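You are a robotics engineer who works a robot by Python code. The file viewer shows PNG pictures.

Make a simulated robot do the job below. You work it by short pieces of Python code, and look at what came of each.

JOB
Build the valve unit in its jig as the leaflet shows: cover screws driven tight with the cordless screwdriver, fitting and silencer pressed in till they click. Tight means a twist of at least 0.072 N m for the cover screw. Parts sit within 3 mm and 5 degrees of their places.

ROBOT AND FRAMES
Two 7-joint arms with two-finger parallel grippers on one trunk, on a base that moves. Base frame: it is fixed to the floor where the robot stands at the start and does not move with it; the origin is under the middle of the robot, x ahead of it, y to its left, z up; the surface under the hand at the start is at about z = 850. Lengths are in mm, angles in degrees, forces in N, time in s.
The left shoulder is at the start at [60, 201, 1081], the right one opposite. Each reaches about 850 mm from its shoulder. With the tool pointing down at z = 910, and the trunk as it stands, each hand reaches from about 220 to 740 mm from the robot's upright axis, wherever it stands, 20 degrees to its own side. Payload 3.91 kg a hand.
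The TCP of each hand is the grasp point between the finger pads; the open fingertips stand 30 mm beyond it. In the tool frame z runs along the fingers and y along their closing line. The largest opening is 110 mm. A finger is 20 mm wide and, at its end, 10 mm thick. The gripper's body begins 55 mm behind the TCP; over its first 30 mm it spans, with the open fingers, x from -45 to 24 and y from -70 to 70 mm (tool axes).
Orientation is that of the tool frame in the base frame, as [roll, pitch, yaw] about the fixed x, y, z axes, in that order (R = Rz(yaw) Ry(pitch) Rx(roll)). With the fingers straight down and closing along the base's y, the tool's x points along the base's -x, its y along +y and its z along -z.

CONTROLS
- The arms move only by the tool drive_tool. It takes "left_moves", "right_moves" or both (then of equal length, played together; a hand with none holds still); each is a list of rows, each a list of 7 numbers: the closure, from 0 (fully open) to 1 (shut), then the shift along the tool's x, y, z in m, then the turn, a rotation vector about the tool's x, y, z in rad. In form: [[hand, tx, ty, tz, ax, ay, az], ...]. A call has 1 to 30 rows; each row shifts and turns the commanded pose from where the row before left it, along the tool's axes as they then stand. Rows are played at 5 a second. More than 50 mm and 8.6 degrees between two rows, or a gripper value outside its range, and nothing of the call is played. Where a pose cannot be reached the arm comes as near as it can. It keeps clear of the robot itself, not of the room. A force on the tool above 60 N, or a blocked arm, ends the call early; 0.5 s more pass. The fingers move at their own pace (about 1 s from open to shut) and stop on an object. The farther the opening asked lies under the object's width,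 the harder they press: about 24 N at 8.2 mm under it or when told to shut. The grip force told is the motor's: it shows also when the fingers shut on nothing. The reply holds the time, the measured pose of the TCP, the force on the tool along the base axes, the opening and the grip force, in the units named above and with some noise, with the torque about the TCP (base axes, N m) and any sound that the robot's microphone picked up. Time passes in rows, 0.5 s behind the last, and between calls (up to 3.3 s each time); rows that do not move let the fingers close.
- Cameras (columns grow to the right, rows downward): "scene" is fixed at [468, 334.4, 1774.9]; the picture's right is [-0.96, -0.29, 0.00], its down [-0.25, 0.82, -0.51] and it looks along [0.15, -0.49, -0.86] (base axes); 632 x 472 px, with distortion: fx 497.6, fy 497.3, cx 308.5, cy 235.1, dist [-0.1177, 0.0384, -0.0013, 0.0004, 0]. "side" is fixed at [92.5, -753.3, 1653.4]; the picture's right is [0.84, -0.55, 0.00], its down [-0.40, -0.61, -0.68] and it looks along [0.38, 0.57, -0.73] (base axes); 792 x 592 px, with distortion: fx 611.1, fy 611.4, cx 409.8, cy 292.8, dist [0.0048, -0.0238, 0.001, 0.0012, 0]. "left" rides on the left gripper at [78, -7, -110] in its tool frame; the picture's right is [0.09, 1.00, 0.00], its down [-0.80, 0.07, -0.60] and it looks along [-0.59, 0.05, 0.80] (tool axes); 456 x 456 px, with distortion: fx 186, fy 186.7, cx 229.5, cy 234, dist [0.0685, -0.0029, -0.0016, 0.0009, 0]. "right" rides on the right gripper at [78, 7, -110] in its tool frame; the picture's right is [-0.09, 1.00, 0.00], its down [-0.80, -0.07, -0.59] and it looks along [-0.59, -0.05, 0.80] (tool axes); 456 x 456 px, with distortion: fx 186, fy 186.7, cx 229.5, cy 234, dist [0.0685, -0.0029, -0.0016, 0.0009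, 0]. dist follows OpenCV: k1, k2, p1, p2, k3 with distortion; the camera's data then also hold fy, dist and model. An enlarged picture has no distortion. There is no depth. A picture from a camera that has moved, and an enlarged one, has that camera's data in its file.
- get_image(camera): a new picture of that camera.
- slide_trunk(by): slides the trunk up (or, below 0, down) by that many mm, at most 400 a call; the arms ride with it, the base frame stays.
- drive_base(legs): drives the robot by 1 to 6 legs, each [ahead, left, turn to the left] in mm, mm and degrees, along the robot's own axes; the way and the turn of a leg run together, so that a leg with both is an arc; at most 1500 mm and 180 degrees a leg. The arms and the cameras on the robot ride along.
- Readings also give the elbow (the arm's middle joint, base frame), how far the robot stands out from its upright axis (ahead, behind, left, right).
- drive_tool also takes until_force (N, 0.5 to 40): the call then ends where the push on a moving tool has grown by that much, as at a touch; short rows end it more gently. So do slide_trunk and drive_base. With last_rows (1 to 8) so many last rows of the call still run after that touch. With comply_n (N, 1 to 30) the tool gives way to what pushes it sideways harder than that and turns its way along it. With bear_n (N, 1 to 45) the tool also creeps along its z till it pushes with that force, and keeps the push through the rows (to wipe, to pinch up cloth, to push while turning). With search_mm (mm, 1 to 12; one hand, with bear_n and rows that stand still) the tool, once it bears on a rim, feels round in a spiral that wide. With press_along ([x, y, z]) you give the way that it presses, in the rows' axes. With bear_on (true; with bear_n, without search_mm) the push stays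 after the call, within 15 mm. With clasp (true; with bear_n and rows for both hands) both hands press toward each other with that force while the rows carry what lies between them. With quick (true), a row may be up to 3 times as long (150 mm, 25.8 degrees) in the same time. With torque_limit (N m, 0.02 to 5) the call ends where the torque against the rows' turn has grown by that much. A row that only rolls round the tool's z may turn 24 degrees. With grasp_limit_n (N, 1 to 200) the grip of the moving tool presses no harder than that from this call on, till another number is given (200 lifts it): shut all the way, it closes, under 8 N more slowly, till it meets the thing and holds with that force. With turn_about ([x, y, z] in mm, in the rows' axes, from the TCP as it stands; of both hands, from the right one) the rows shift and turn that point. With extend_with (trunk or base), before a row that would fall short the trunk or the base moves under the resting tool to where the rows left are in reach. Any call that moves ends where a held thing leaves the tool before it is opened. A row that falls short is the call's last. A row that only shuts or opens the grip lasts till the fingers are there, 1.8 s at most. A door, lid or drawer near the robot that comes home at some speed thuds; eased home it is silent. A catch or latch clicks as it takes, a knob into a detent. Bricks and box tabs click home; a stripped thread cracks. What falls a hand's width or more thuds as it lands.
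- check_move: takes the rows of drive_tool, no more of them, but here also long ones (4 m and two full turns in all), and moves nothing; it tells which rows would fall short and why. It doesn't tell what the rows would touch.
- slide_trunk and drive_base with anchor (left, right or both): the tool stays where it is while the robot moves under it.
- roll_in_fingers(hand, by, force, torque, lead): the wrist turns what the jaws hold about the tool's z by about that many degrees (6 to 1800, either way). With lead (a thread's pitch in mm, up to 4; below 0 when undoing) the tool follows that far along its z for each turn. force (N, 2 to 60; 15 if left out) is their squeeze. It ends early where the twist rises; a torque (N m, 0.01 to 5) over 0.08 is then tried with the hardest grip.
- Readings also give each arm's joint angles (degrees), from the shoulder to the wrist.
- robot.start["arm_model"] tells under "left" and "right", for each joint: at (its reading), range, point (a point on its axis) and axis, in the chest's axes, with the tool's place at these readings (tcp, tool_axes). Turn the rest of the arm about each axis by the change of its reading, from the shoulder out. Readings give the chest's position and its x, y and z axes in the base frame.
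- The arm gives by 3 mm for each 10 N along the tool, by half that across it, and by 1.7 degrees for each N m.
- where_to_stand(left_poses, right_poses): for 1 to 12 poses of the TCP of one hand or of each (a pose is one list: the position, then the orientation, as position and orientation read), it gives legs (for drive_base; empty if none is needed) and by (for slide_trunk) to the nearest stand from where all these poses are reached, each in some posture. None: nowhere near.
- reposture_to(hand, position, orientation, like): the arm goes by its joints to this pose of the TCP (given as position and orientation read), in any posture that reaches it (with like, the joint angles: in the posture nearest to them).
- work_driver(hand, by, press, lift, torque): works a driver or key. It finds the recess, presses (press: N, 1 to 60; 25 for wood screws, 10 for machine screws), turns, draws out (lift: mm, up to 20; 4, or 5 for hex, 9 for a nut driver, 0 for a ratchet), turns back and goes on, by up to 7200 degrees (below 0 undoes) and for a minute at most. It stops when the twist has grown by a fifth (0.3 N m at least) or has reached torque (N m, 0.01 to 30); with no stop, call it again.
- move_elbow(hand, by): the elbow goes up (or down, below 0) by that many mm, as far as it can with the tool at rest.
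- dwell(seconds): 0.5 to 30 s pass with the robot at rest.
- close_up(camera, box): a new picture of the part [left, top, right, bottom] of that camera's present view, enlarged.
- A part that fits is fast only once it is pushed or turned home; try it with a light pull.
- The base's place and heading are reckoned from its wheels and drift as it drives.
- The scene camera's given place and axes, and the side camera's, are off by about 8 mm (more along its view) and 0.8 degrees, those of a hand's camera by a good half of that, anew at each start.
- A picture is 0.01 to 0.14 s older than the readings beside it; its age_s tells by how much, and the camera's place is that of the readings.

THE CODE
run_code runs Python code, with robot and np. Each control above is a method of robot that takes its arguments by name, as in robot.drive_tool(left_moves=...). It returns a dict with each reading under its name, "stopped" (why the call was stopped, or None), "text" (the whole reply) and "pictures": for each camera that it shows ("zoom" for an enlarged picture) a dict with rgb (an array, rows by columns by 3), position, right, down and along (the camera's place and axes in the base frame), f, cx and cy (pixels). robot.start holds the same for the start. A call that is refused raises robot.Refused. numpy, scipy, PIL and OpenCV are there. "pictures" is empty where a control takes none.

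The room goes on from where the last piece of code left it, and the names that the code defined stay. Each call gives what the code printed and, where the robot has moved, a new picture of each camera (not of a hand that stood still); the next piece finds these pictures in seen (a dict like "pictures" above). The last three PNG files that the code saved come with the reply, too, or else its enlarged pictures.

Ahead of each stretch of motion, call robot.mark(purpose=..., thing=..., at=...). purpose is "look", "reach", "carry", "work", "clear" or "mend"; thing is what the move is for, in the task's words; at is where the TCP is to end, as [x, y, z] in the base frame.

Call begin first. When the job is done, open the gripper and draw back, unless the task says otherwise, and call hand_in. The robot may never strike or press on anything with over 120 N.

Request:
begin()

```text
The code runs in /workdir/runs/start0.
clock: 0.0
left_position: [300.0, 68.6, 1214.6]
left_orientation: [-180.0, -0.2, 180.0]
left_force: [-0.1, 0.5, -0.1]
left_torque: [-0.01, 0.01, -0.02]
left_grip_width: 110.3
left_finger_force: 0.1
left_joint angles: [-47.9, 5.7, -3.2, 96.0, -13.8, 92.6, 45.8]
left_elbow: [82.5, 290.1, 1404.5]
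right_position: [358.3, -264.8, 1124.5]
right_orientation: [179.9, 0.1, 179.9]
right_force: [0.2, 0.7, -0.6]
right_torque: [0.01, -0.02, 0.01]
right_grip_width: 110.1
right_finger_force: 0.0
right_joint angles: [9.5, -0.5, 14.4, 105.8, -20.4, 77.1, 10.0]
right_elbow: [53.8, -316.3, 1398.8]
trunk travel left (down, up): [-525.0, 65.0]
robot x, y, heading: [0.3, 2.0, 0.1]
stands out: [403.0, 287.0, 367.0, 383.0]
chest position: [0.9, -1.0, 1080.7]
chest axes: [[1.0, 0.0, -0.001], [0.0, 1.0, 0.0004], [0.001, -0.0004, 1.0]]
at 0 s; pictures: scene, right, left, side
```

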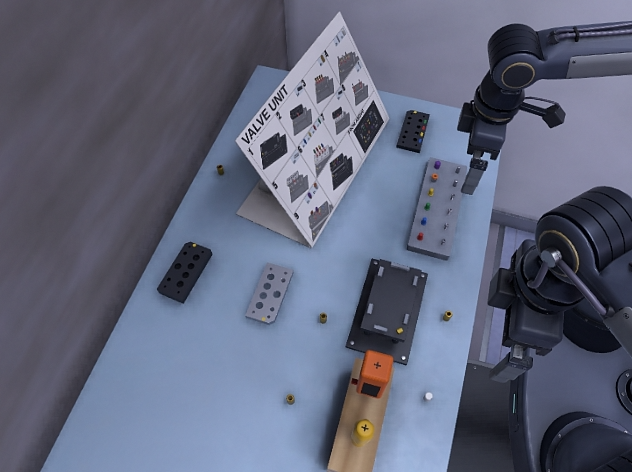

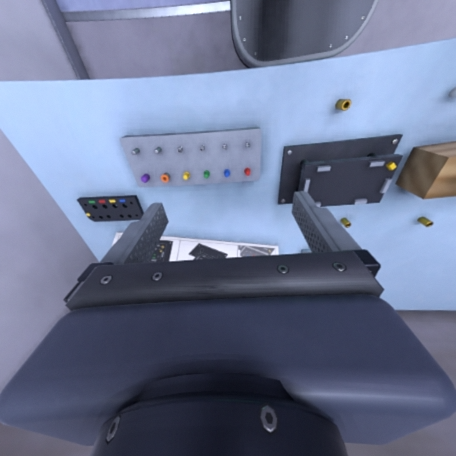

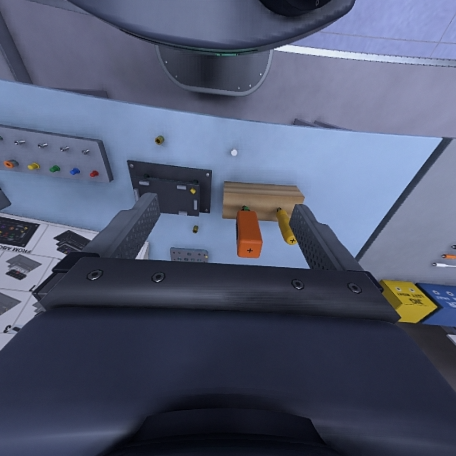

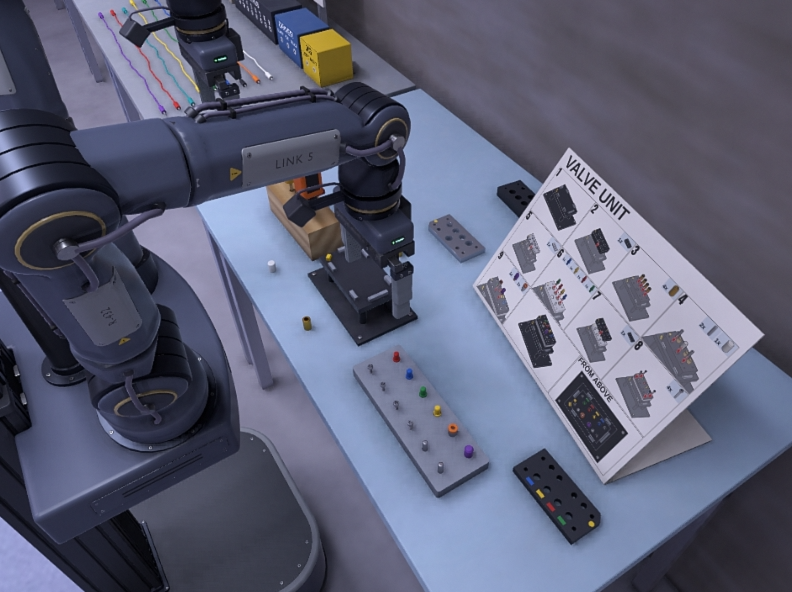

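```python
from PIL import Image
import cv2
def save(p,name,s=1):
    im=Image.fromarray(p['rgb'])
    if s!=1: im=im.resize((int(im.width*s),int(im.height*s)),Image.LANCZOS)
    im.save(name)
print(robot.start.keys())
print(robot.start['arm_model'])
r=robot.close_up(camera='side',box=[465,140,775,490])
print(r['text']); z=r['pictures']['zoom']; print({k:v for k,v in z.items() if k!='rgb'}, z['rgb'].shape)
r=robot.close_up(camera='scene',box=[225,0,405,255])
```

```text
dict_keys(['stopped', 'text', 'clock', 'left_position', 'left_orientation', 'left_force', 'left_torque', 'left_grip_width', 'left_finger_force', 'left_joint angles', 'left_elbow', 'right_position', 'right_orientation', 'right_force', 'right_torque', 'right_grip_width', 'right_finger_force', 'right_joint angles', 'right_elbow', 'trunk travel left (down, up)', 'robot x, y, heading', 'stands out', 'chest position', 'chest axes', 'pictures', 'arm_model'])
{'left': {'at': [-47.89, 5.71, -3.15, 95.96, -13.8, 92.64, 45.82], 'range': [[-129.0, 129.0], [-84.0, 118.0], [-147.0, 147.0], [2.0, 152.0], [-164.0, 164.0], [-115.0, 115.0], [-172.0, 172.0]], 'point': [[59.1, 146.6, -151.0], [58.9, 201.8, 0.2], [65.6, 229.4, 97.6], [81.2, 293.8, 324.7], [150.7, 222.3, 329.4], [298.4, 70.3, 339.4], [298.5, 70.3, 269.4]], 'axis': [[-0.0009, 0.3432, 0.9393], [0.7421, 0.6298, -0.2294], [-0.0658, -0.2722, -0.96], [0.7043, 0.6689, -0.2379], [-0.6962, 0.7163, -0.0471], [0.7171, 0.697, 0.0004], [-0.001, 0.0004, 1.0]], 'slides': [False, False, False, False, False, False, False], 'tcp': [298.6, 70.2, 134.4], 'tool_axes': [[-1.0, -0.0001, -0.001], [-0.0001, 1.0, -0.0004], [0.001, -0.0004, -1.0]]}, 'right': {'at': [9.54, -0.5, 14.41, 105.85, -20.44, 77.11, 10.01], 'range': [[-129.0, 129.0], [-84.0, 118.0], [-147.0, 147.0], [2.0, 152.0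], [-164.0, 164.0], [-115.0, 115.0], [-172.0, 172.0]], 'point': [[59.1, -145.9, -150.9], [58.9, -201.0, 0.4], [58.0, -235.6, 95.7], [55.7, -316.3, 318.1], [151.6, -299.7, 296.1], [355.5, -264.2, 249.4], [355.8, -264.3, 179.4]], 'axis': [[0.0009, 0.3426, -0.9395], [0.1654, 0.9265, 0.338], [-0.0096, -0.3412, 0.94], [-0.0852, 0.9369, 0.3392], [0.9611, 0.1671, -0.2201], [-0.1716, 0.9852, -0.0015], [0.0033, -0.001, -1.0]], 'slides': [False, False, False, False, False, False, False], 'tcp': [356.2, -264.4, 44.4], 'tool_axes': [[-1.0, 0.0021, -0.0033], [0.0021, 1.0, -0.001], [0.0033, -0.001, -1.0]]}}
1.68 times; it has an f, cx and cy of its own
{'position': array([  92.5, -753.3, 1653.4]), 'right': array([ 0.8357, -0.5493,  0.    ]), 'down': array([-0.4003, -0.609 , -0.6847]), 'along': array([ 0.3761,  0.5722, -0.7288]), 'f': 1025.6, 'cx': 92.3, 'cy': 256.9, 'age_s': 0.027} (588, 792, 3)
at 0 s; pictures: 002_zoom.png, 003_zoom.png
```

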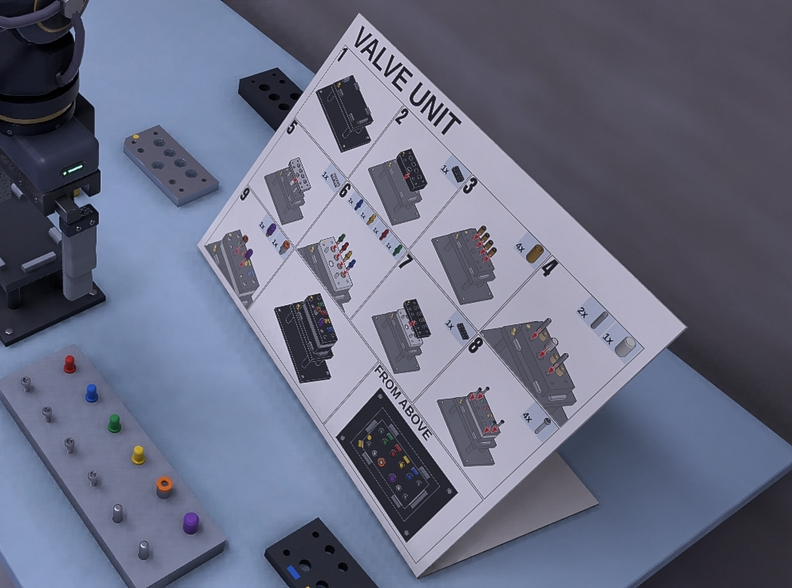

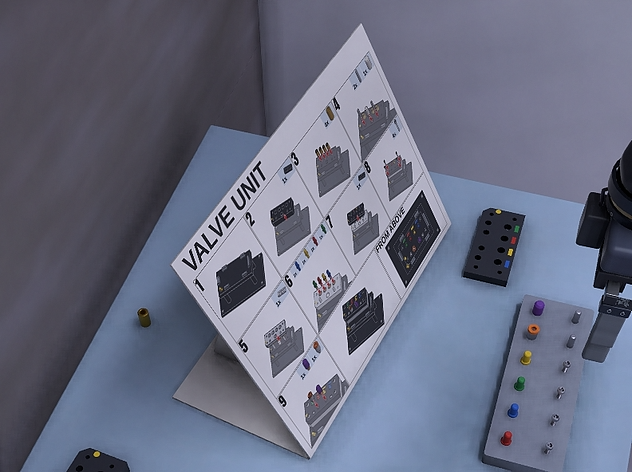

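```python
def ray(p,u,v):
    if 'dist' in p and p['dist'] is not None:
        K=np.array([[p['f'],0,p['cx']],[0,p.get('fy',p['f']),p['cy']],[0,0,1.]])
        x,y=cv2.undistortPoints(np.array([[[u,v]]],float),K,np.array(p['dist'],float))[0,0]
    else:
        x=(u-p['cx'])/p['f']; y=(v-p['cy'])/p['f']
    d=np.array(p['along'])+x*np.array(p['right'])+y*np.array(p['down'])
    return np.array(p['position'],float), d/np.linalg.norm(d)
def onz(p,u,v,z):
    o,d=ray(p,u,v); return o+d*(z-o[2])/d[2]
def proj(p,X):
    X=np.asarray(X,float); sh=X.shape[:-1]; X=X.reshape(-1,3)-np.array(p['position'])
    c=np.stack([X@np.array(p['right']),X@np.array(p['down']),X@np.array(p['along'])],1)
    x=c[:,0]/c[:,2]; y=c[:,1]/c[:,2]
    if 'dist' in p and p['dist'] is not None:
        k1,k2,p1,p2,k3=p['dist']; r2=x*x+y*y; g=1+k1*r2+k2*r2*r2+k3*r2**3
        x,y=x*g+2*p1*x*y+p2*(r2+2*x*x), y*g+p1*(r2+2*y*y)+2*p2*x*y
    return np.stack([p['f']*x+p['cx'],p.get('fy',p['f'])*y+p['cy']],1).reshape(sh+(2,))
def tri(*obs):
    A=np.zeros((3,3));b=np.zeros(3); rs=[ray(*o) for o in obs]
    for o,d in rs:
        M=np.eye(3)-np.outer(d,d);A+=M;b+=M@o
    X=np.linalg.solve(A,b)
    return X,[round(float(np.linalg.norm(np.cross(X-o,d))),2) for o,d in rs]
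S0=robot.start['pictures']
print({k:v for k,v in S0['side'].items() if k!='rgb'})
def zoom(cam,box):
    return robot.close_up(camera=cam,box=[int(b) for b in box])['pictures']['zoom']
zs=zoom('side',[465,140,775,490]); zc=zoom('scene',[225,0,405,255])
TL=tri((zs,359,13),(zc,171,265)); TR=tri((zs,687,326),(zc,361,23)); BR=tri((zs,418,577),(zc,451,222)); BL=tri((zs,197,245),(zc,310,458))
print(TL,TR,BR,BL)
def warp(p,O,U,V,w,h):
    a,b=np.meshgrid(np.arange(w)/w,np.arange(h)/h)
    X=O+a[...,None]*U+b[...,None]*V
    uv=proj(p,X).astype(np.float32)
    return cv2.remap(p['rgb'],uv[...,0],uv[...,1],cv2.INTER_CUBIC)
def leaf(cam,a0,a1,b0,b1,w):
    p=S0[cam]
    cs={'side':[(359,13),(687,326),(418,577),(197,245)],'scene':[(171,265),(361,23),(451,222),(310,458)]}[cam]
    z0={'side':zs,'scene':zc}[cam]
    H=cv2.getPerspectiveTransform(np.float32([(0,0),(1,0),(1,1),(0,1)]),np.float32(cs))
    def tor(a,b):
        q=cv2.perspectiveTransform(np.float32([[[a,b]]]),H)[0,0]; o,d=ray(z0,*q); return o+1000*d
    P=np.array([tor(a0,b0),tor(a1,b0),tor(a1,b1),tor(a0,b1)])
    uv=proj(p,P); z=zoom(cam,[uv[:,0].min()-1,uv[:,1].min()-1,uv[:,0].max()+2,uv[:,1].max()+2])
    h=int(w*(b1-b0)/(a1-a0)*0.8)
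    H2=cv2.getPerspectiveTransform(np.float32(proj(z,P)),np.float32([(0,0),(w,0),(w,h),(0,h)]))
    return cv2.warpPerspective(z['rgb'],H2,(w,h),flags=cv2.INTER_CUBIC)
def sv(a,n): Image.fromarray(a).save(n)
rows=[]
for i,(b0,b1) in enumerate([(0.1,0.42),(0.39,0.71),(0.68,1.0)]):
    t=[leaf('side',a,a+0.26,b0,b1,480) for a in (0.01,0.25,0.49,0.73)]
    sv(np.hstack(t),f'leaf{i}.png')
```

```text
{'position': array([  92.5, -753.3, 1653.4]), 'right': array([ 0.8357, -0.5493,  0.    ]), 'down': array([-0.4003, -0.609 , -0.6847]), 'along': array([ 0.3761,  0.5722, -0.7288]), 'f': 611.1, 'cx': 409.8, 'cy': 292.8, 'fy': 611.4, 'dist': array([ 0.0048, -0.0238,  0.001 ,  0.0012,  0.    ]), 'model': 'radial', 'age_s': 0.027}
(array([ 764.51194654, -194.86826928, 1103.50595397]), [2.03, 2.03]) (array([ 682.01814924, -604.68978688, 1110.19510275]), [3.66, 3.66]) (array([ 531.73868799, -577.97155314,  855.62176363]), [1.87, 1.87]) (array([ 613.95235069, -167.4112057 ,  846.21472222]), [0.39, 0.39])
at 0 s; pictures: leaf0.png, leaf1.png, leaf2.png
```

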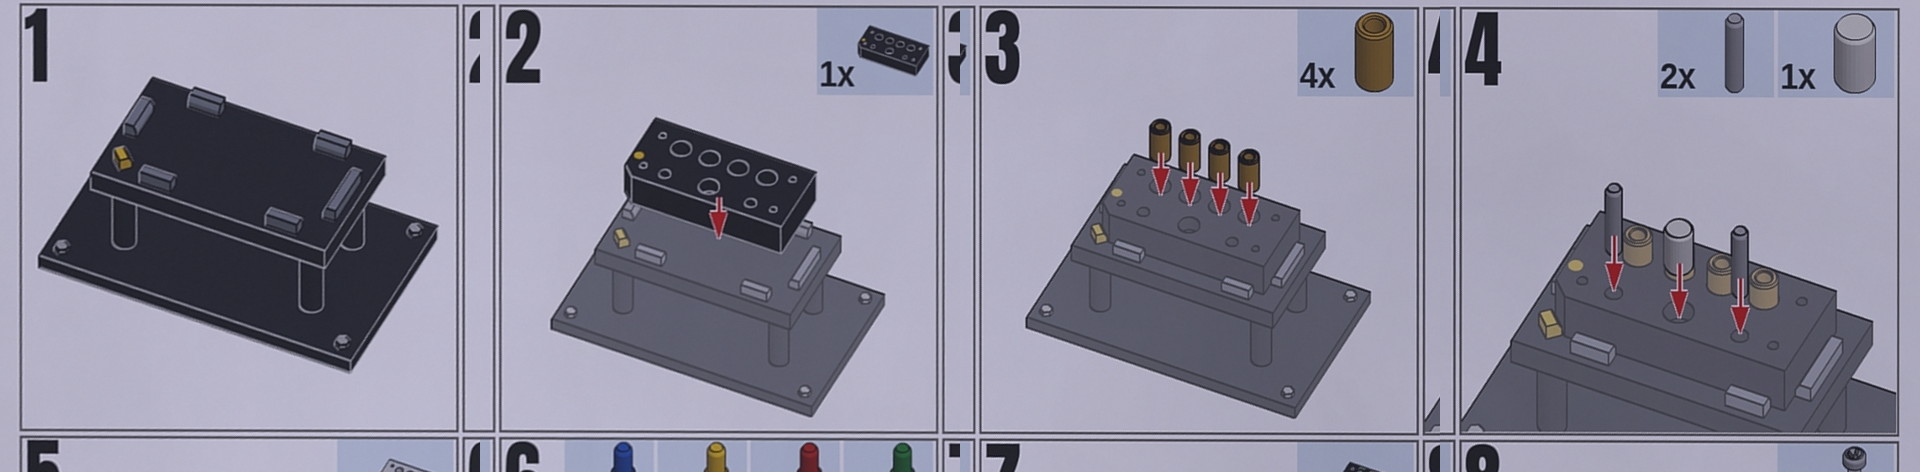

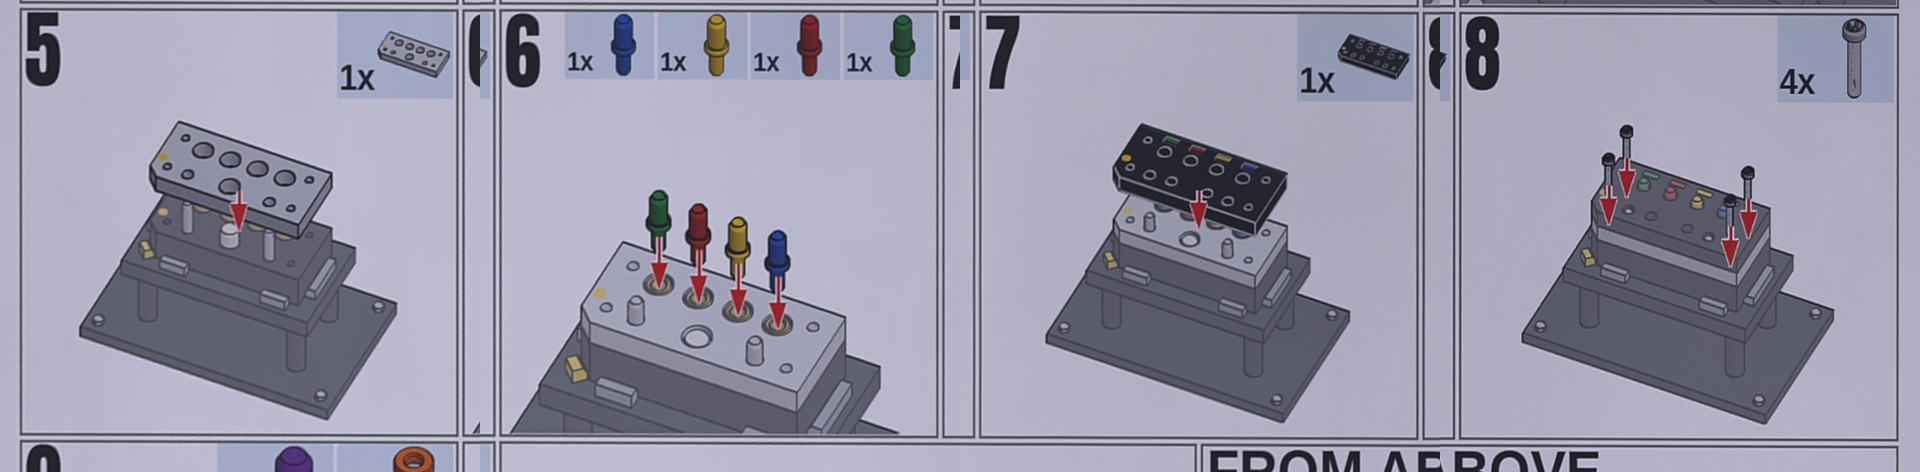

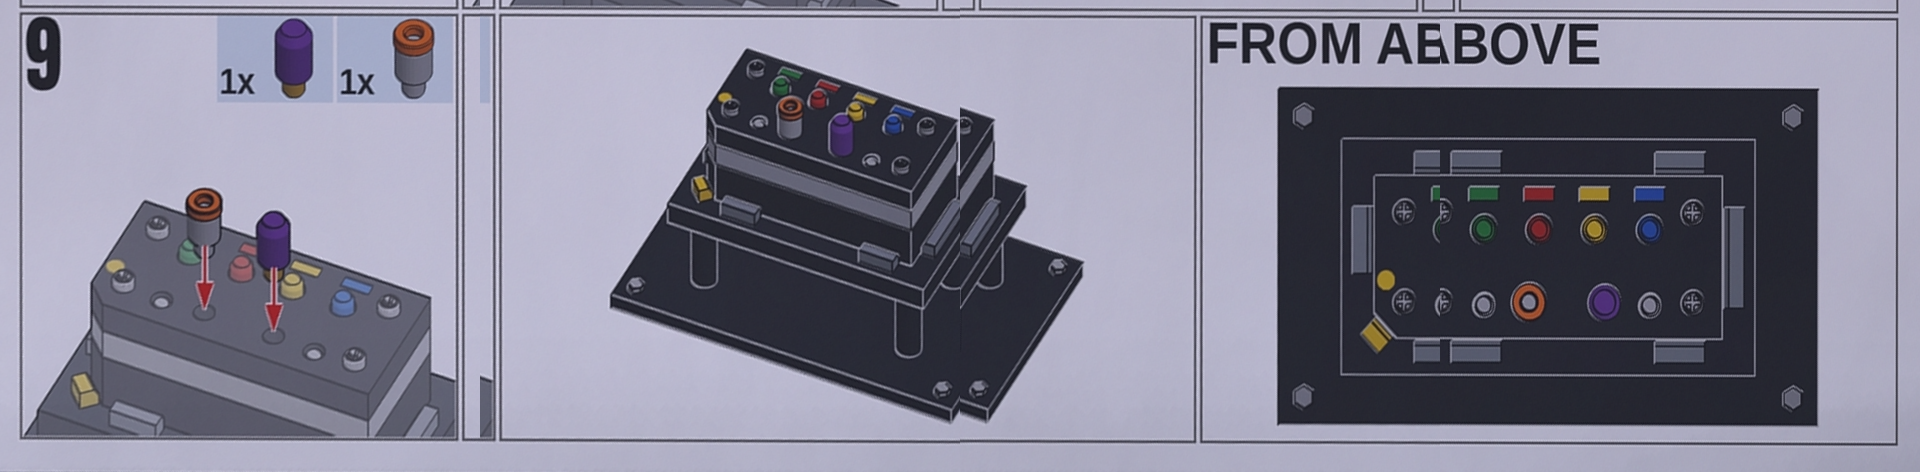

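```python
sv(leaf('side',0.64,0.98,0.68,0.99,1300),'a.png')
sv(np.hstack([leaf('side',0.25,0.51,0.1,0.42,900),leaf('side',0.73,0.99,0.1,0.42,900)]),'b.png')
sv(np.hstack([leaf('side',0.25,0.51,0.39,0.71,900),leaf('side',0.01,0.27,0.68,1.0,900)]),'c.png')
```

```text
at 0 s; pictures: a.png, b.png, c.png
```

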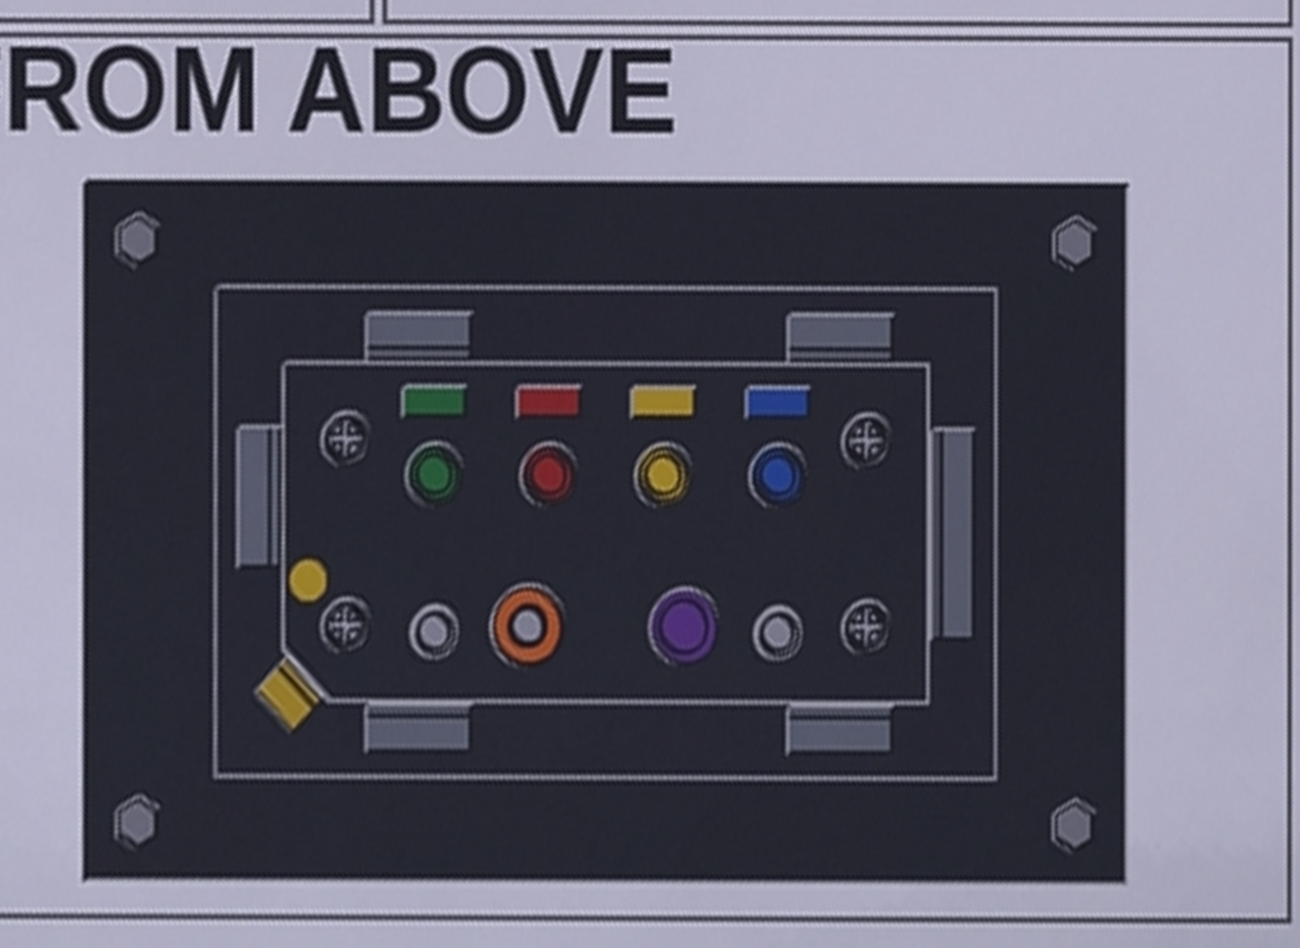

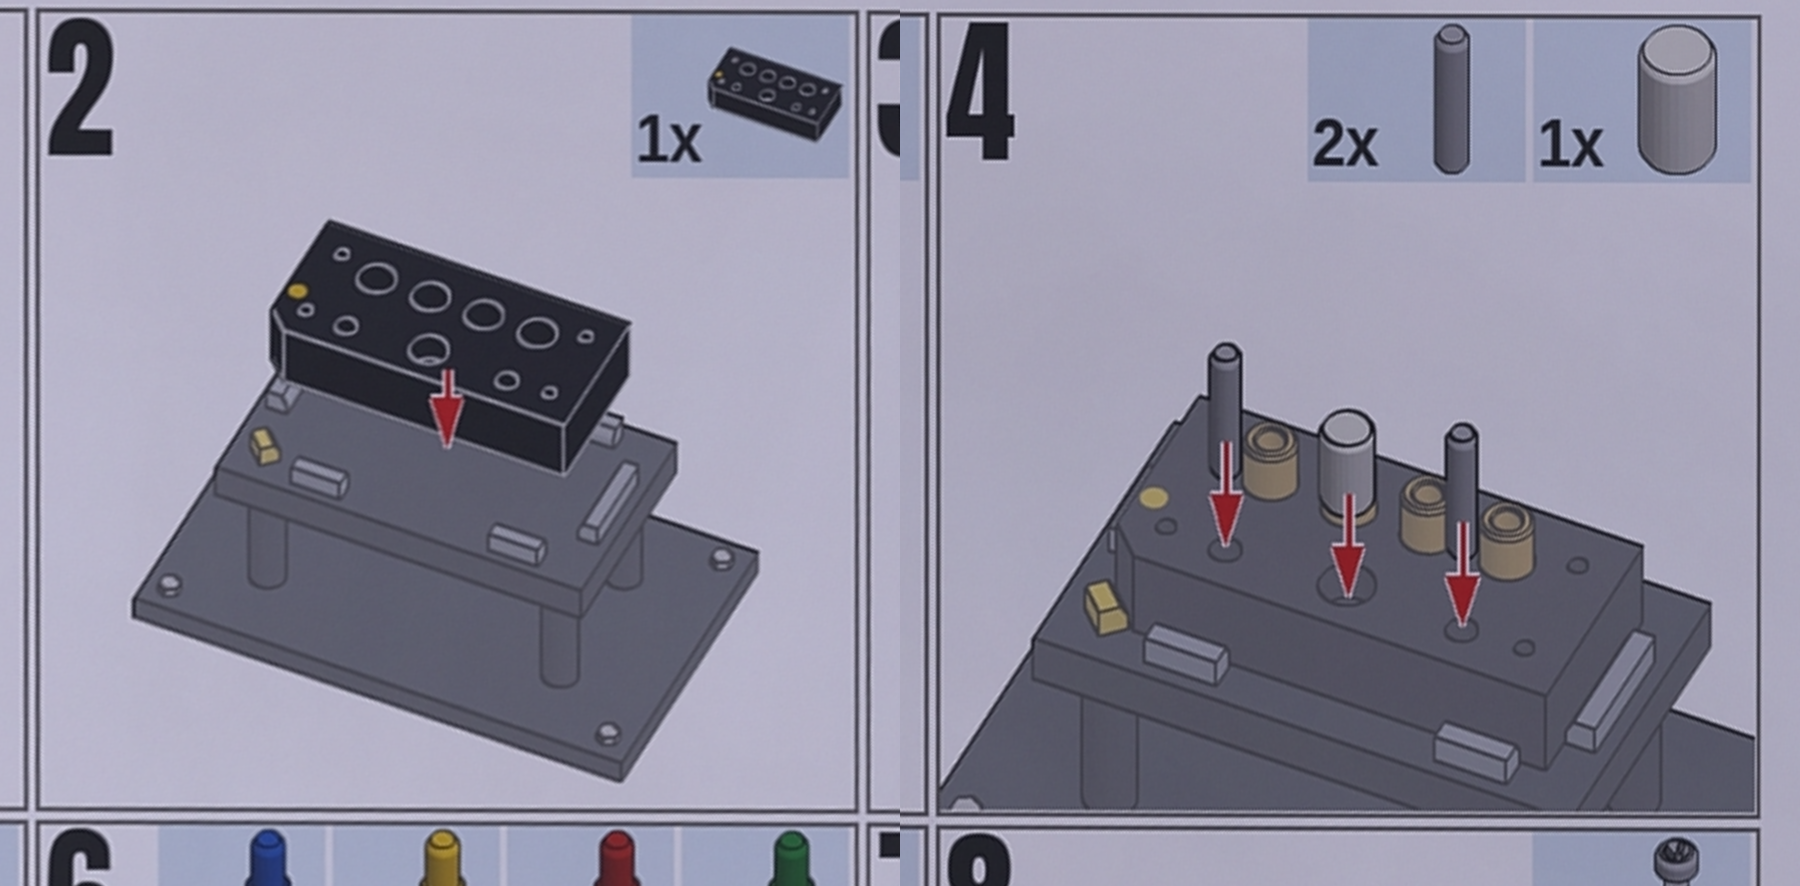

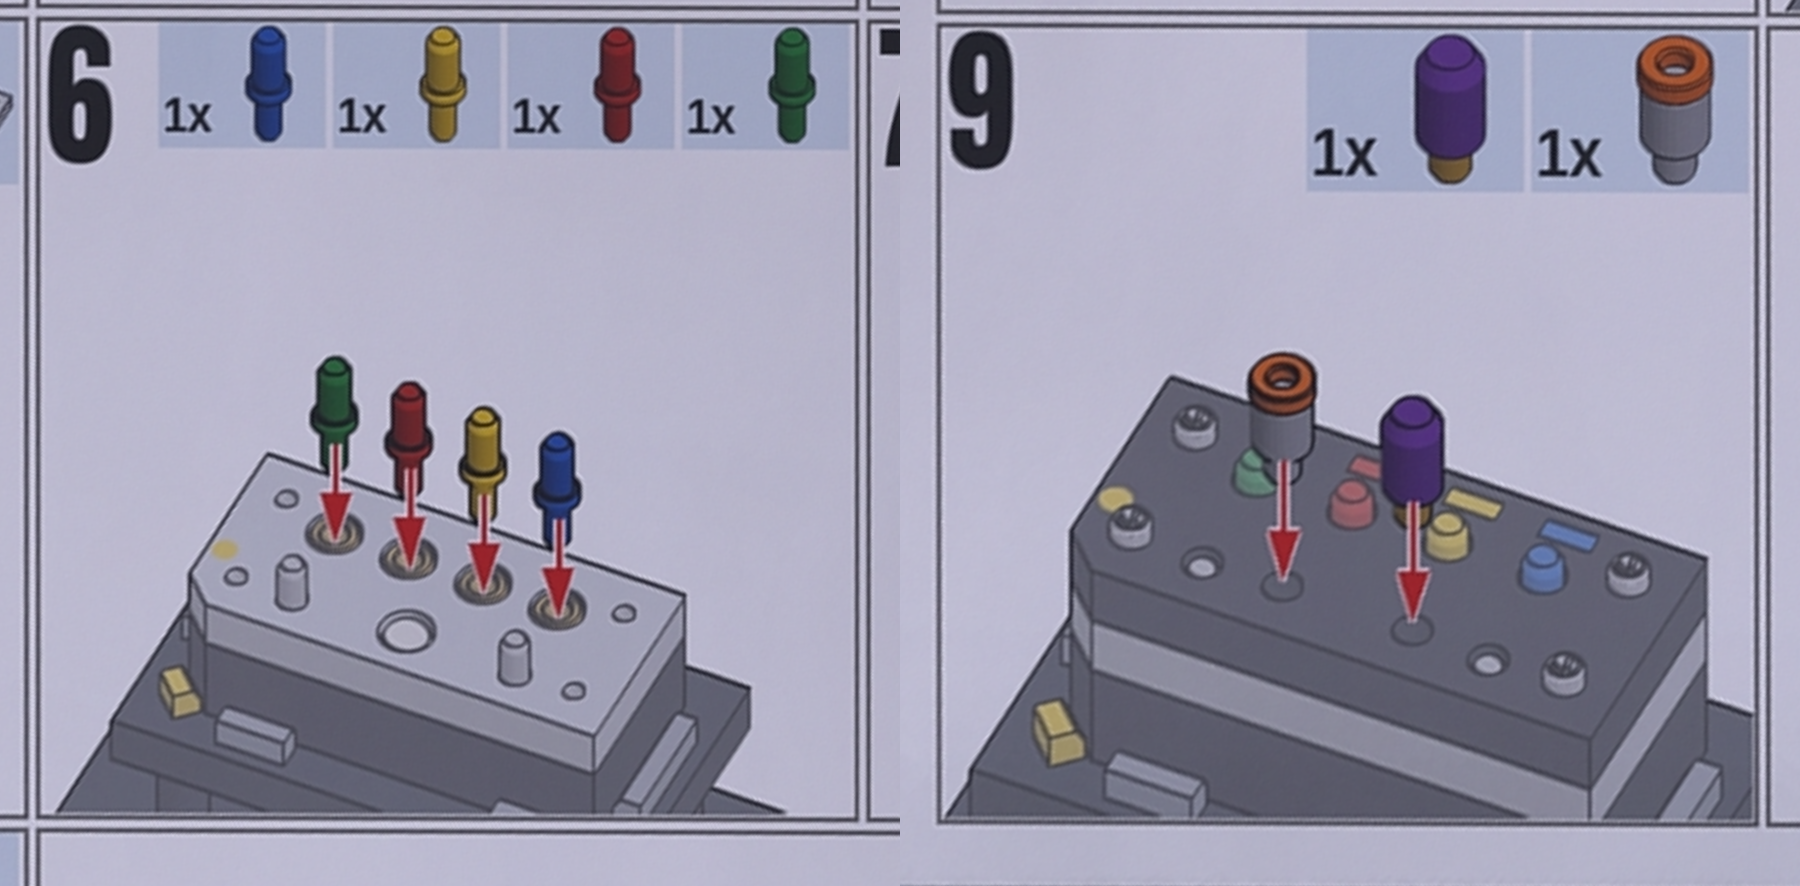

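```python
Z={}
Z['c_jig']=zoom('scene',[335,250,460,375]); Z['s_jig']=zoom('side',[295,235,425,350]); Z['c_drv']=zoom('scene',[310,340,450,472])
for k in ['c_jig','s_jig','c_drv']: save(Z[k],k+'.png',1.5)
```

```text
at 0 s; pictures: c_jig.png, s_jig.png, c_drv.png
```

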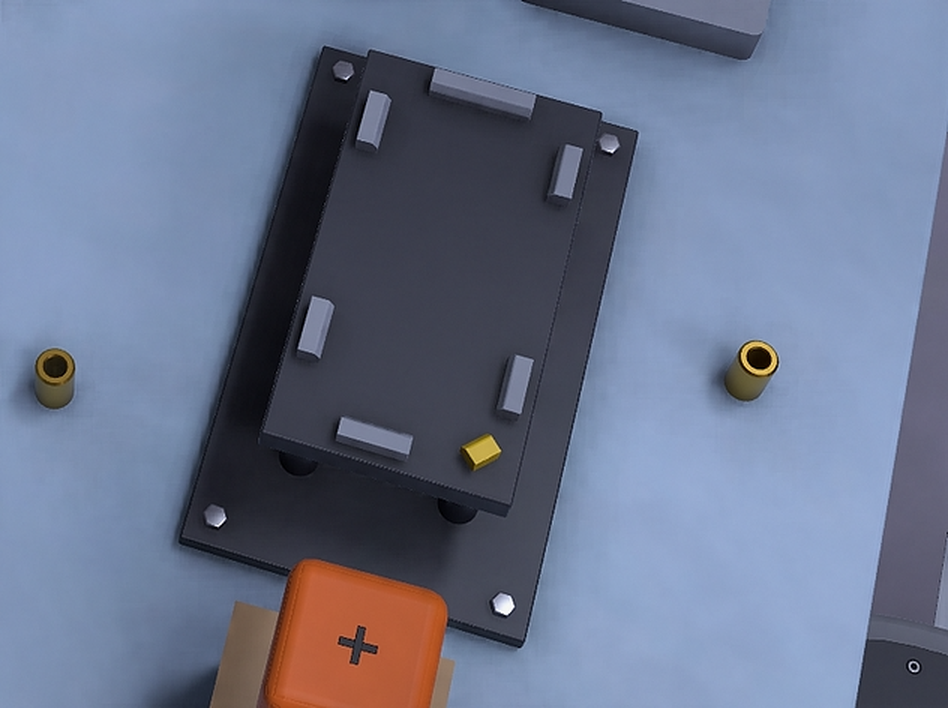

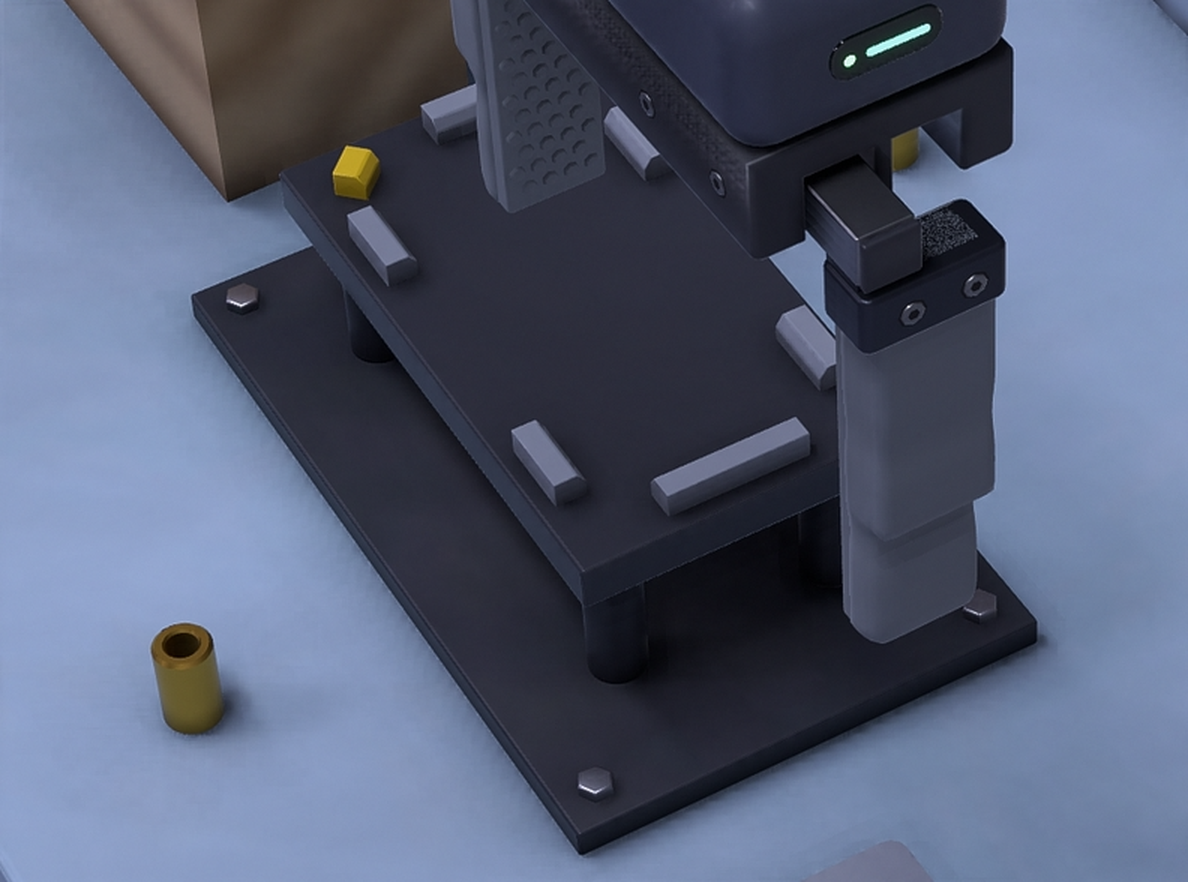

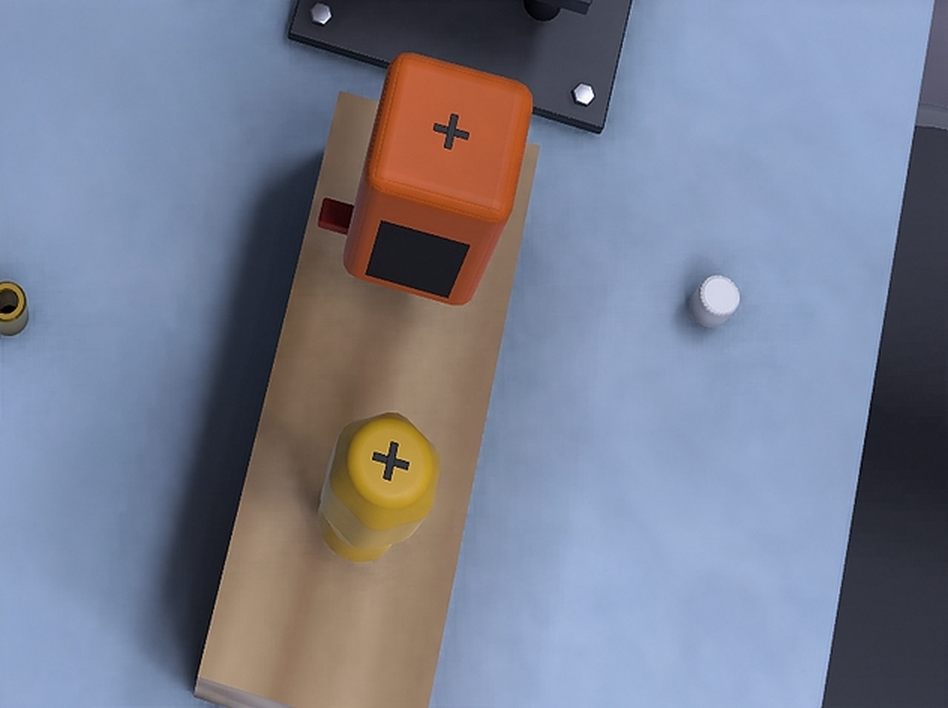

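```python
Z['c_tray']=zoom('scene',[395,150,480,265]); Z['s_tray']=zoom('side',[345,340,500,500]); Z['s_cov']=zoom('side',[495,440,625,550])
for k in ['c_tray','s_tray','s_cov']: save(Z[k],k+'.png',1.5)
```

```text
at 0 s; pictures: c_tray.png, s_tray.png, s_cov.png
```

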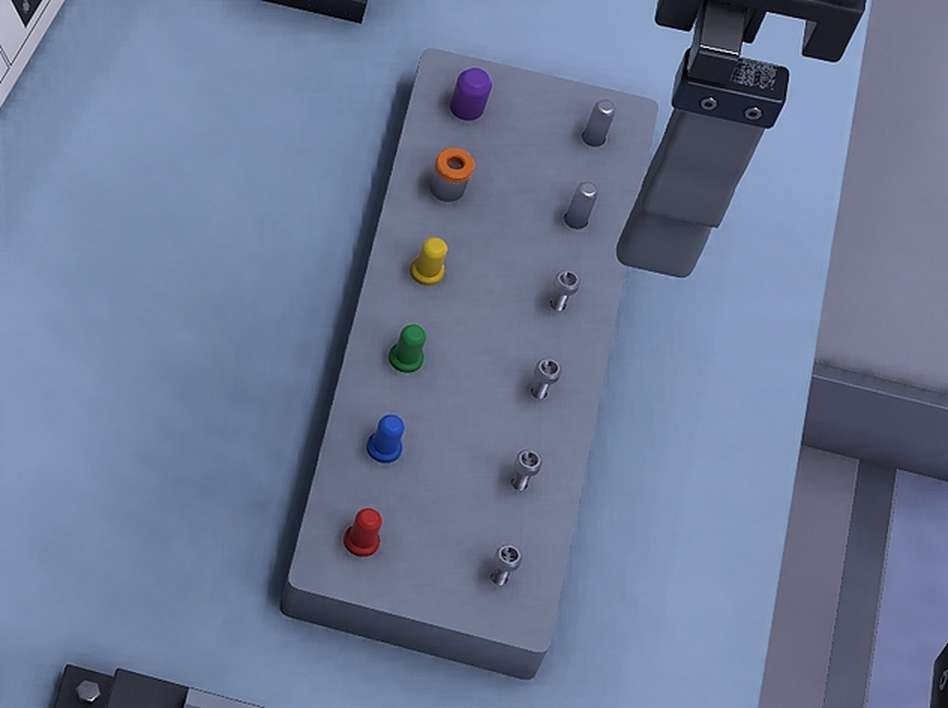

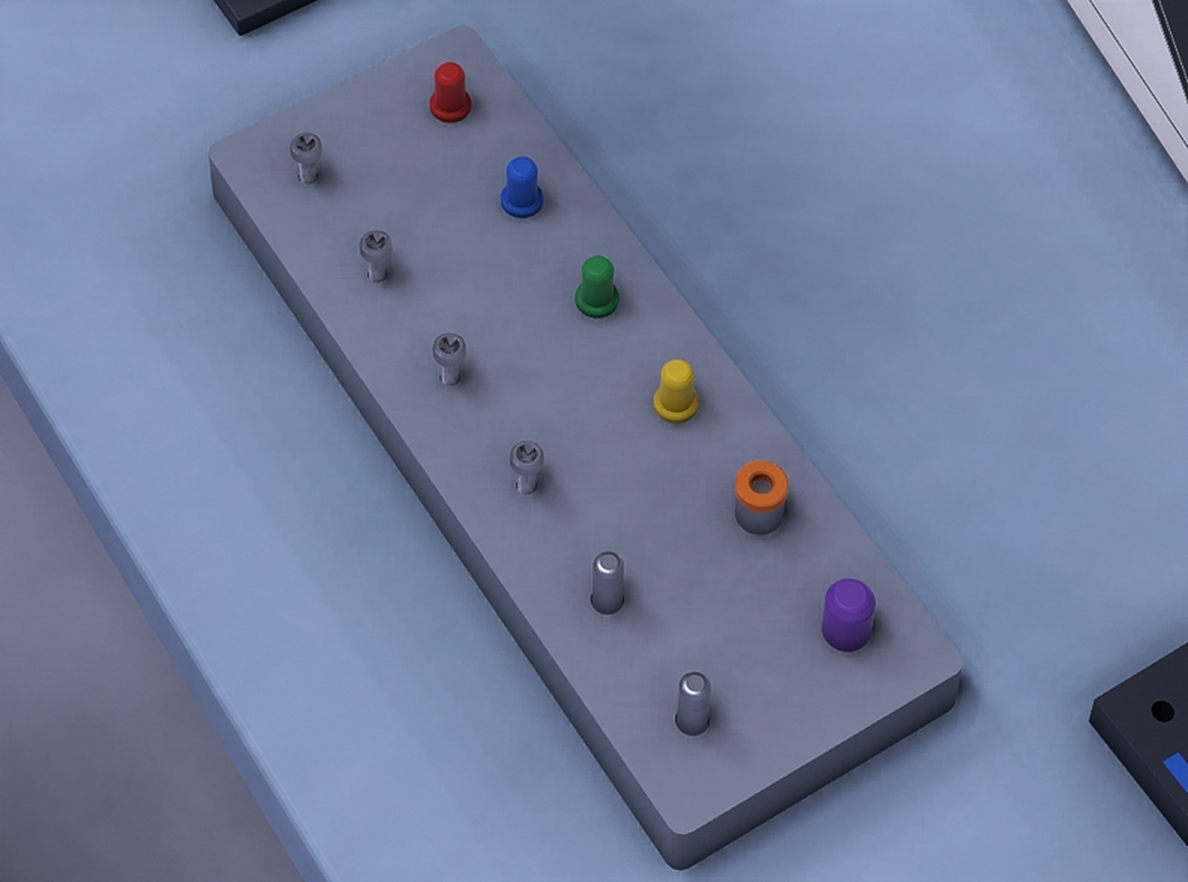

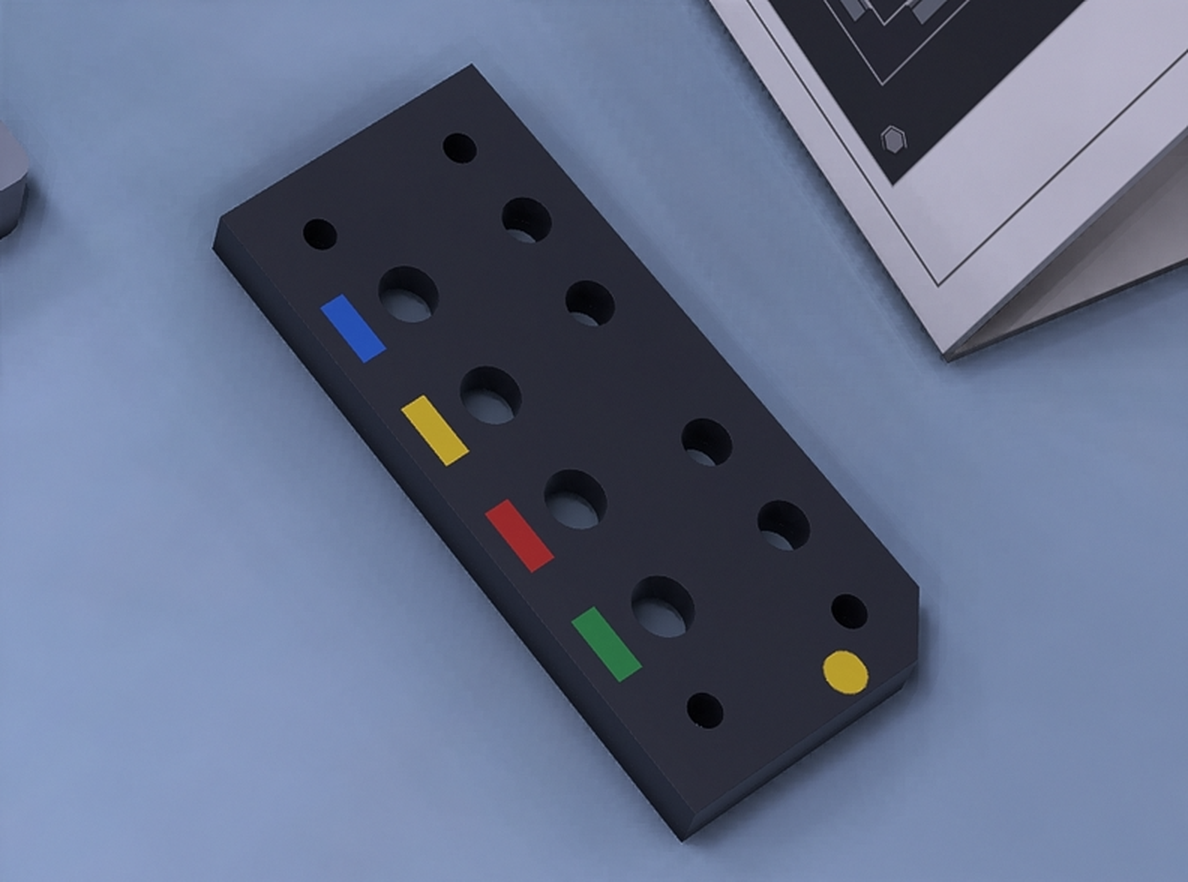

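```python
Z['c_body']=zoom('scene',[135,232,240,311]); Z['c_mid']=zoom('scene',[230,255,335,334]); Z['s_mid']=zoom('side',[415,170,547,269])
for k in ['c_body','c_mid','s_mid']: save(Z[k],k+'.png',1.5)
```

```text
at 0 s; pictures: c_body.png, c_mid.png, s_mid.png
```

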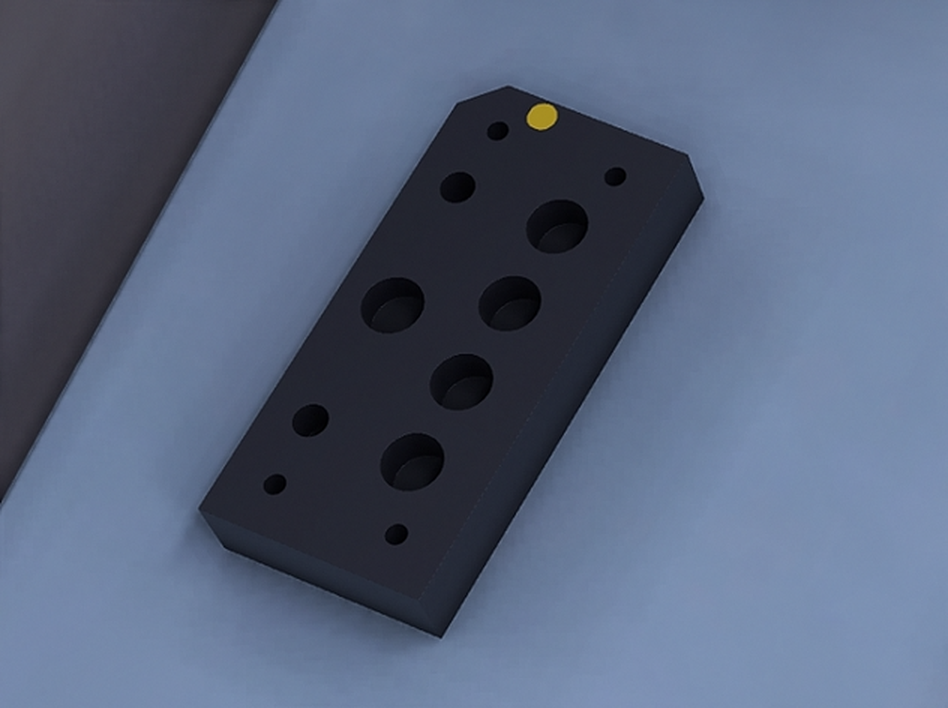

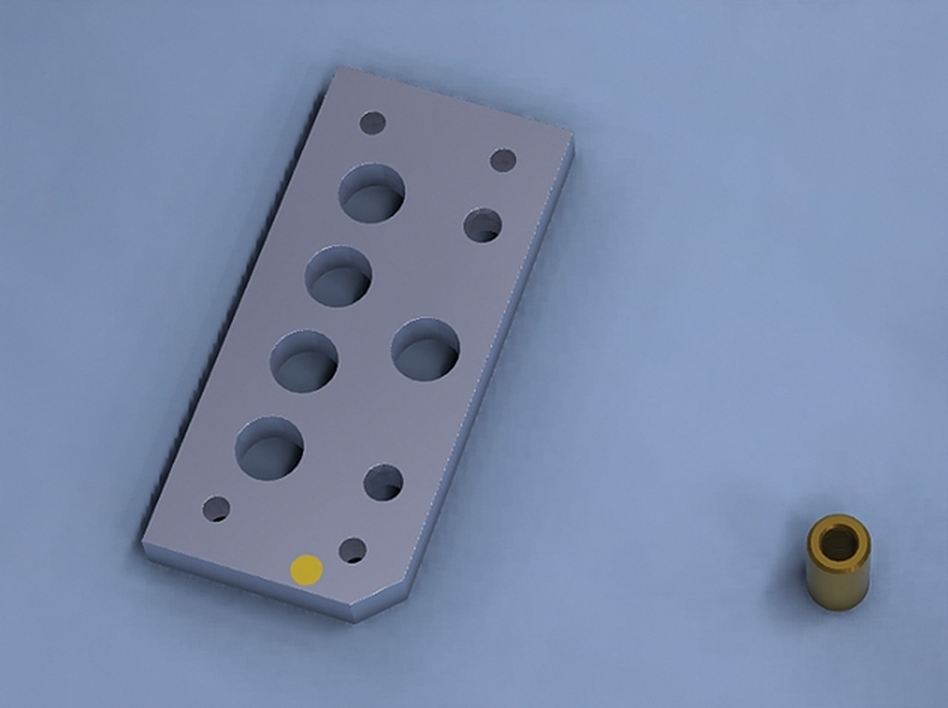

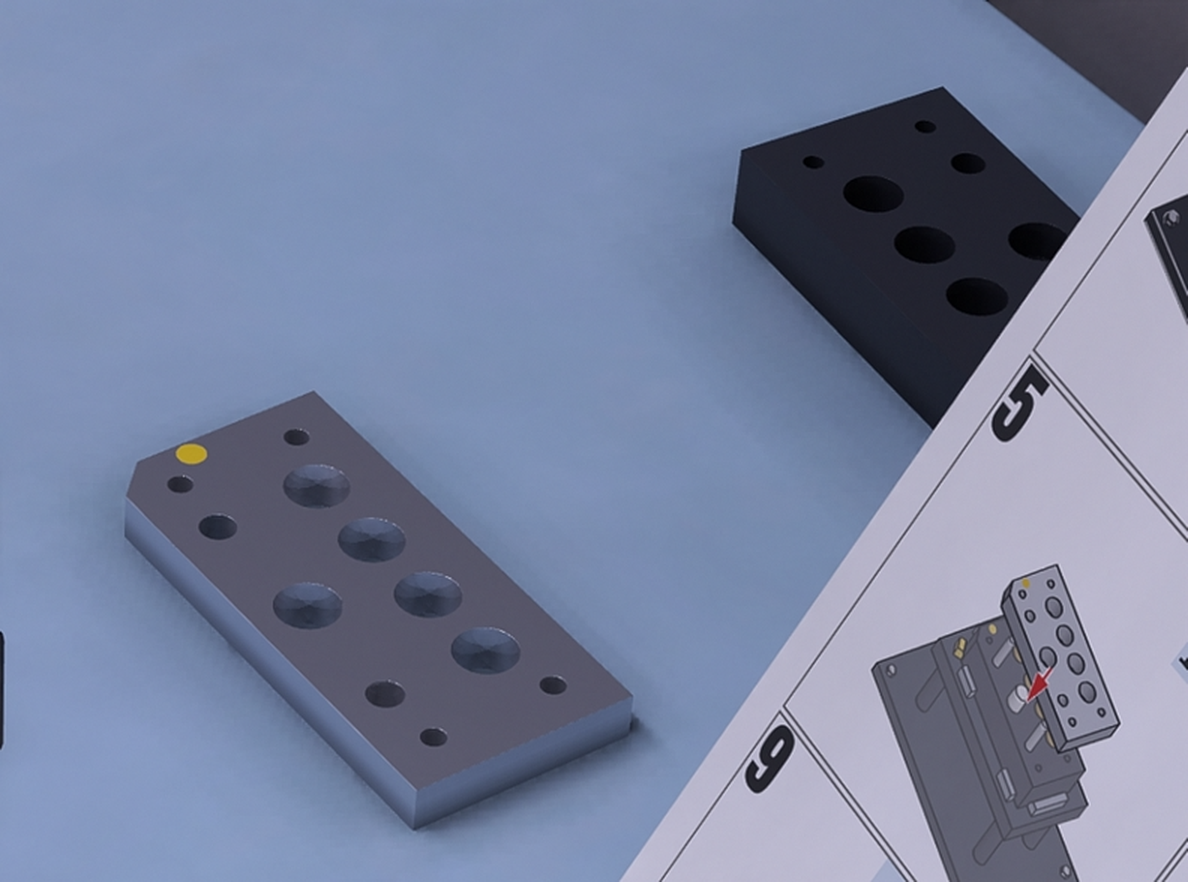

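```python
Z['r_jig']=zoom('right',[270,90,440,240]); Z['r_tray']=zoom('right',[110,100,275,220]); Z['l_jig']=zoom('left',[115,125,245,265])
for k in ['r_jig','r_tray','l_jig']: save(Z[k],k+'.png',2); print(Z[k]['rgb'].shape,{a:b for a,b in Z[k].items() if a!='rgb'})
print({a:b for a,b in S0['right'].items() if a!='rgb'})
```

```text
(456, 456, 3) {'position': array([ 280. , -257.5, 1233.7]), 'right': array([ 9.080e-02,  9.958e-01, -4.000e-04]), 'down': array([ 0.8001, -0.0727,  0.5955]), 'along': array([ 0.593 , -0.0545, -0.8033]), 'f': 540.2, 'cx': -112.8, 'cy': 418.9, 'age_s': 0.019}
(456, 456, 3) {'position': array([ 280. , -257.5, 1233.7]), 'right': array([ 9.080e-02,  9.958e-01, -4.000e-04]), 'down': array([ 0.8001, -0.0727,  0.5955]), 'along': array([ 0.593 , -0.0545, -0.8033]), 'f': 524.3, 'cx': 328.4, 'cy': 428.2, 'age_s': 0.019}
(456, 456, 3) {'position': array([ 222.8,   62.5, 1325. ]), 'right': array([-8.850e-02,  9.961e-01, -7.000e-04]), 'down': array([0.8008, 0.0715, 0.5946]), 'along': array([ 0.5924,  0.0521, -0.804 ]), 'f': 620.2, 'cx': 388.5, 'cy': 353.1, 'age_s': 0.024}
{'position': array([ 280. , -257.5, 1233.7]), 'right': array([ 9.080e-02,  9.958e-01, -4.000e-04]), 'down': array([ 0.8001, -0.0727,  0.5955]), 'along': array([ 0.593 , -0.0545, -0.8033]), 'f': 186.0, 'cx': 229.5, 'cy': 234.0, 'fy': 186.7, 'dist': array([ 0.0685, -0.0029, -0.0016,  0.0009,  0.    ]), 'model': 'radial', 'age_s': 0.019}
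at 0 s; pictures: r_jig.png, r_tray.png, l_jig.png
```

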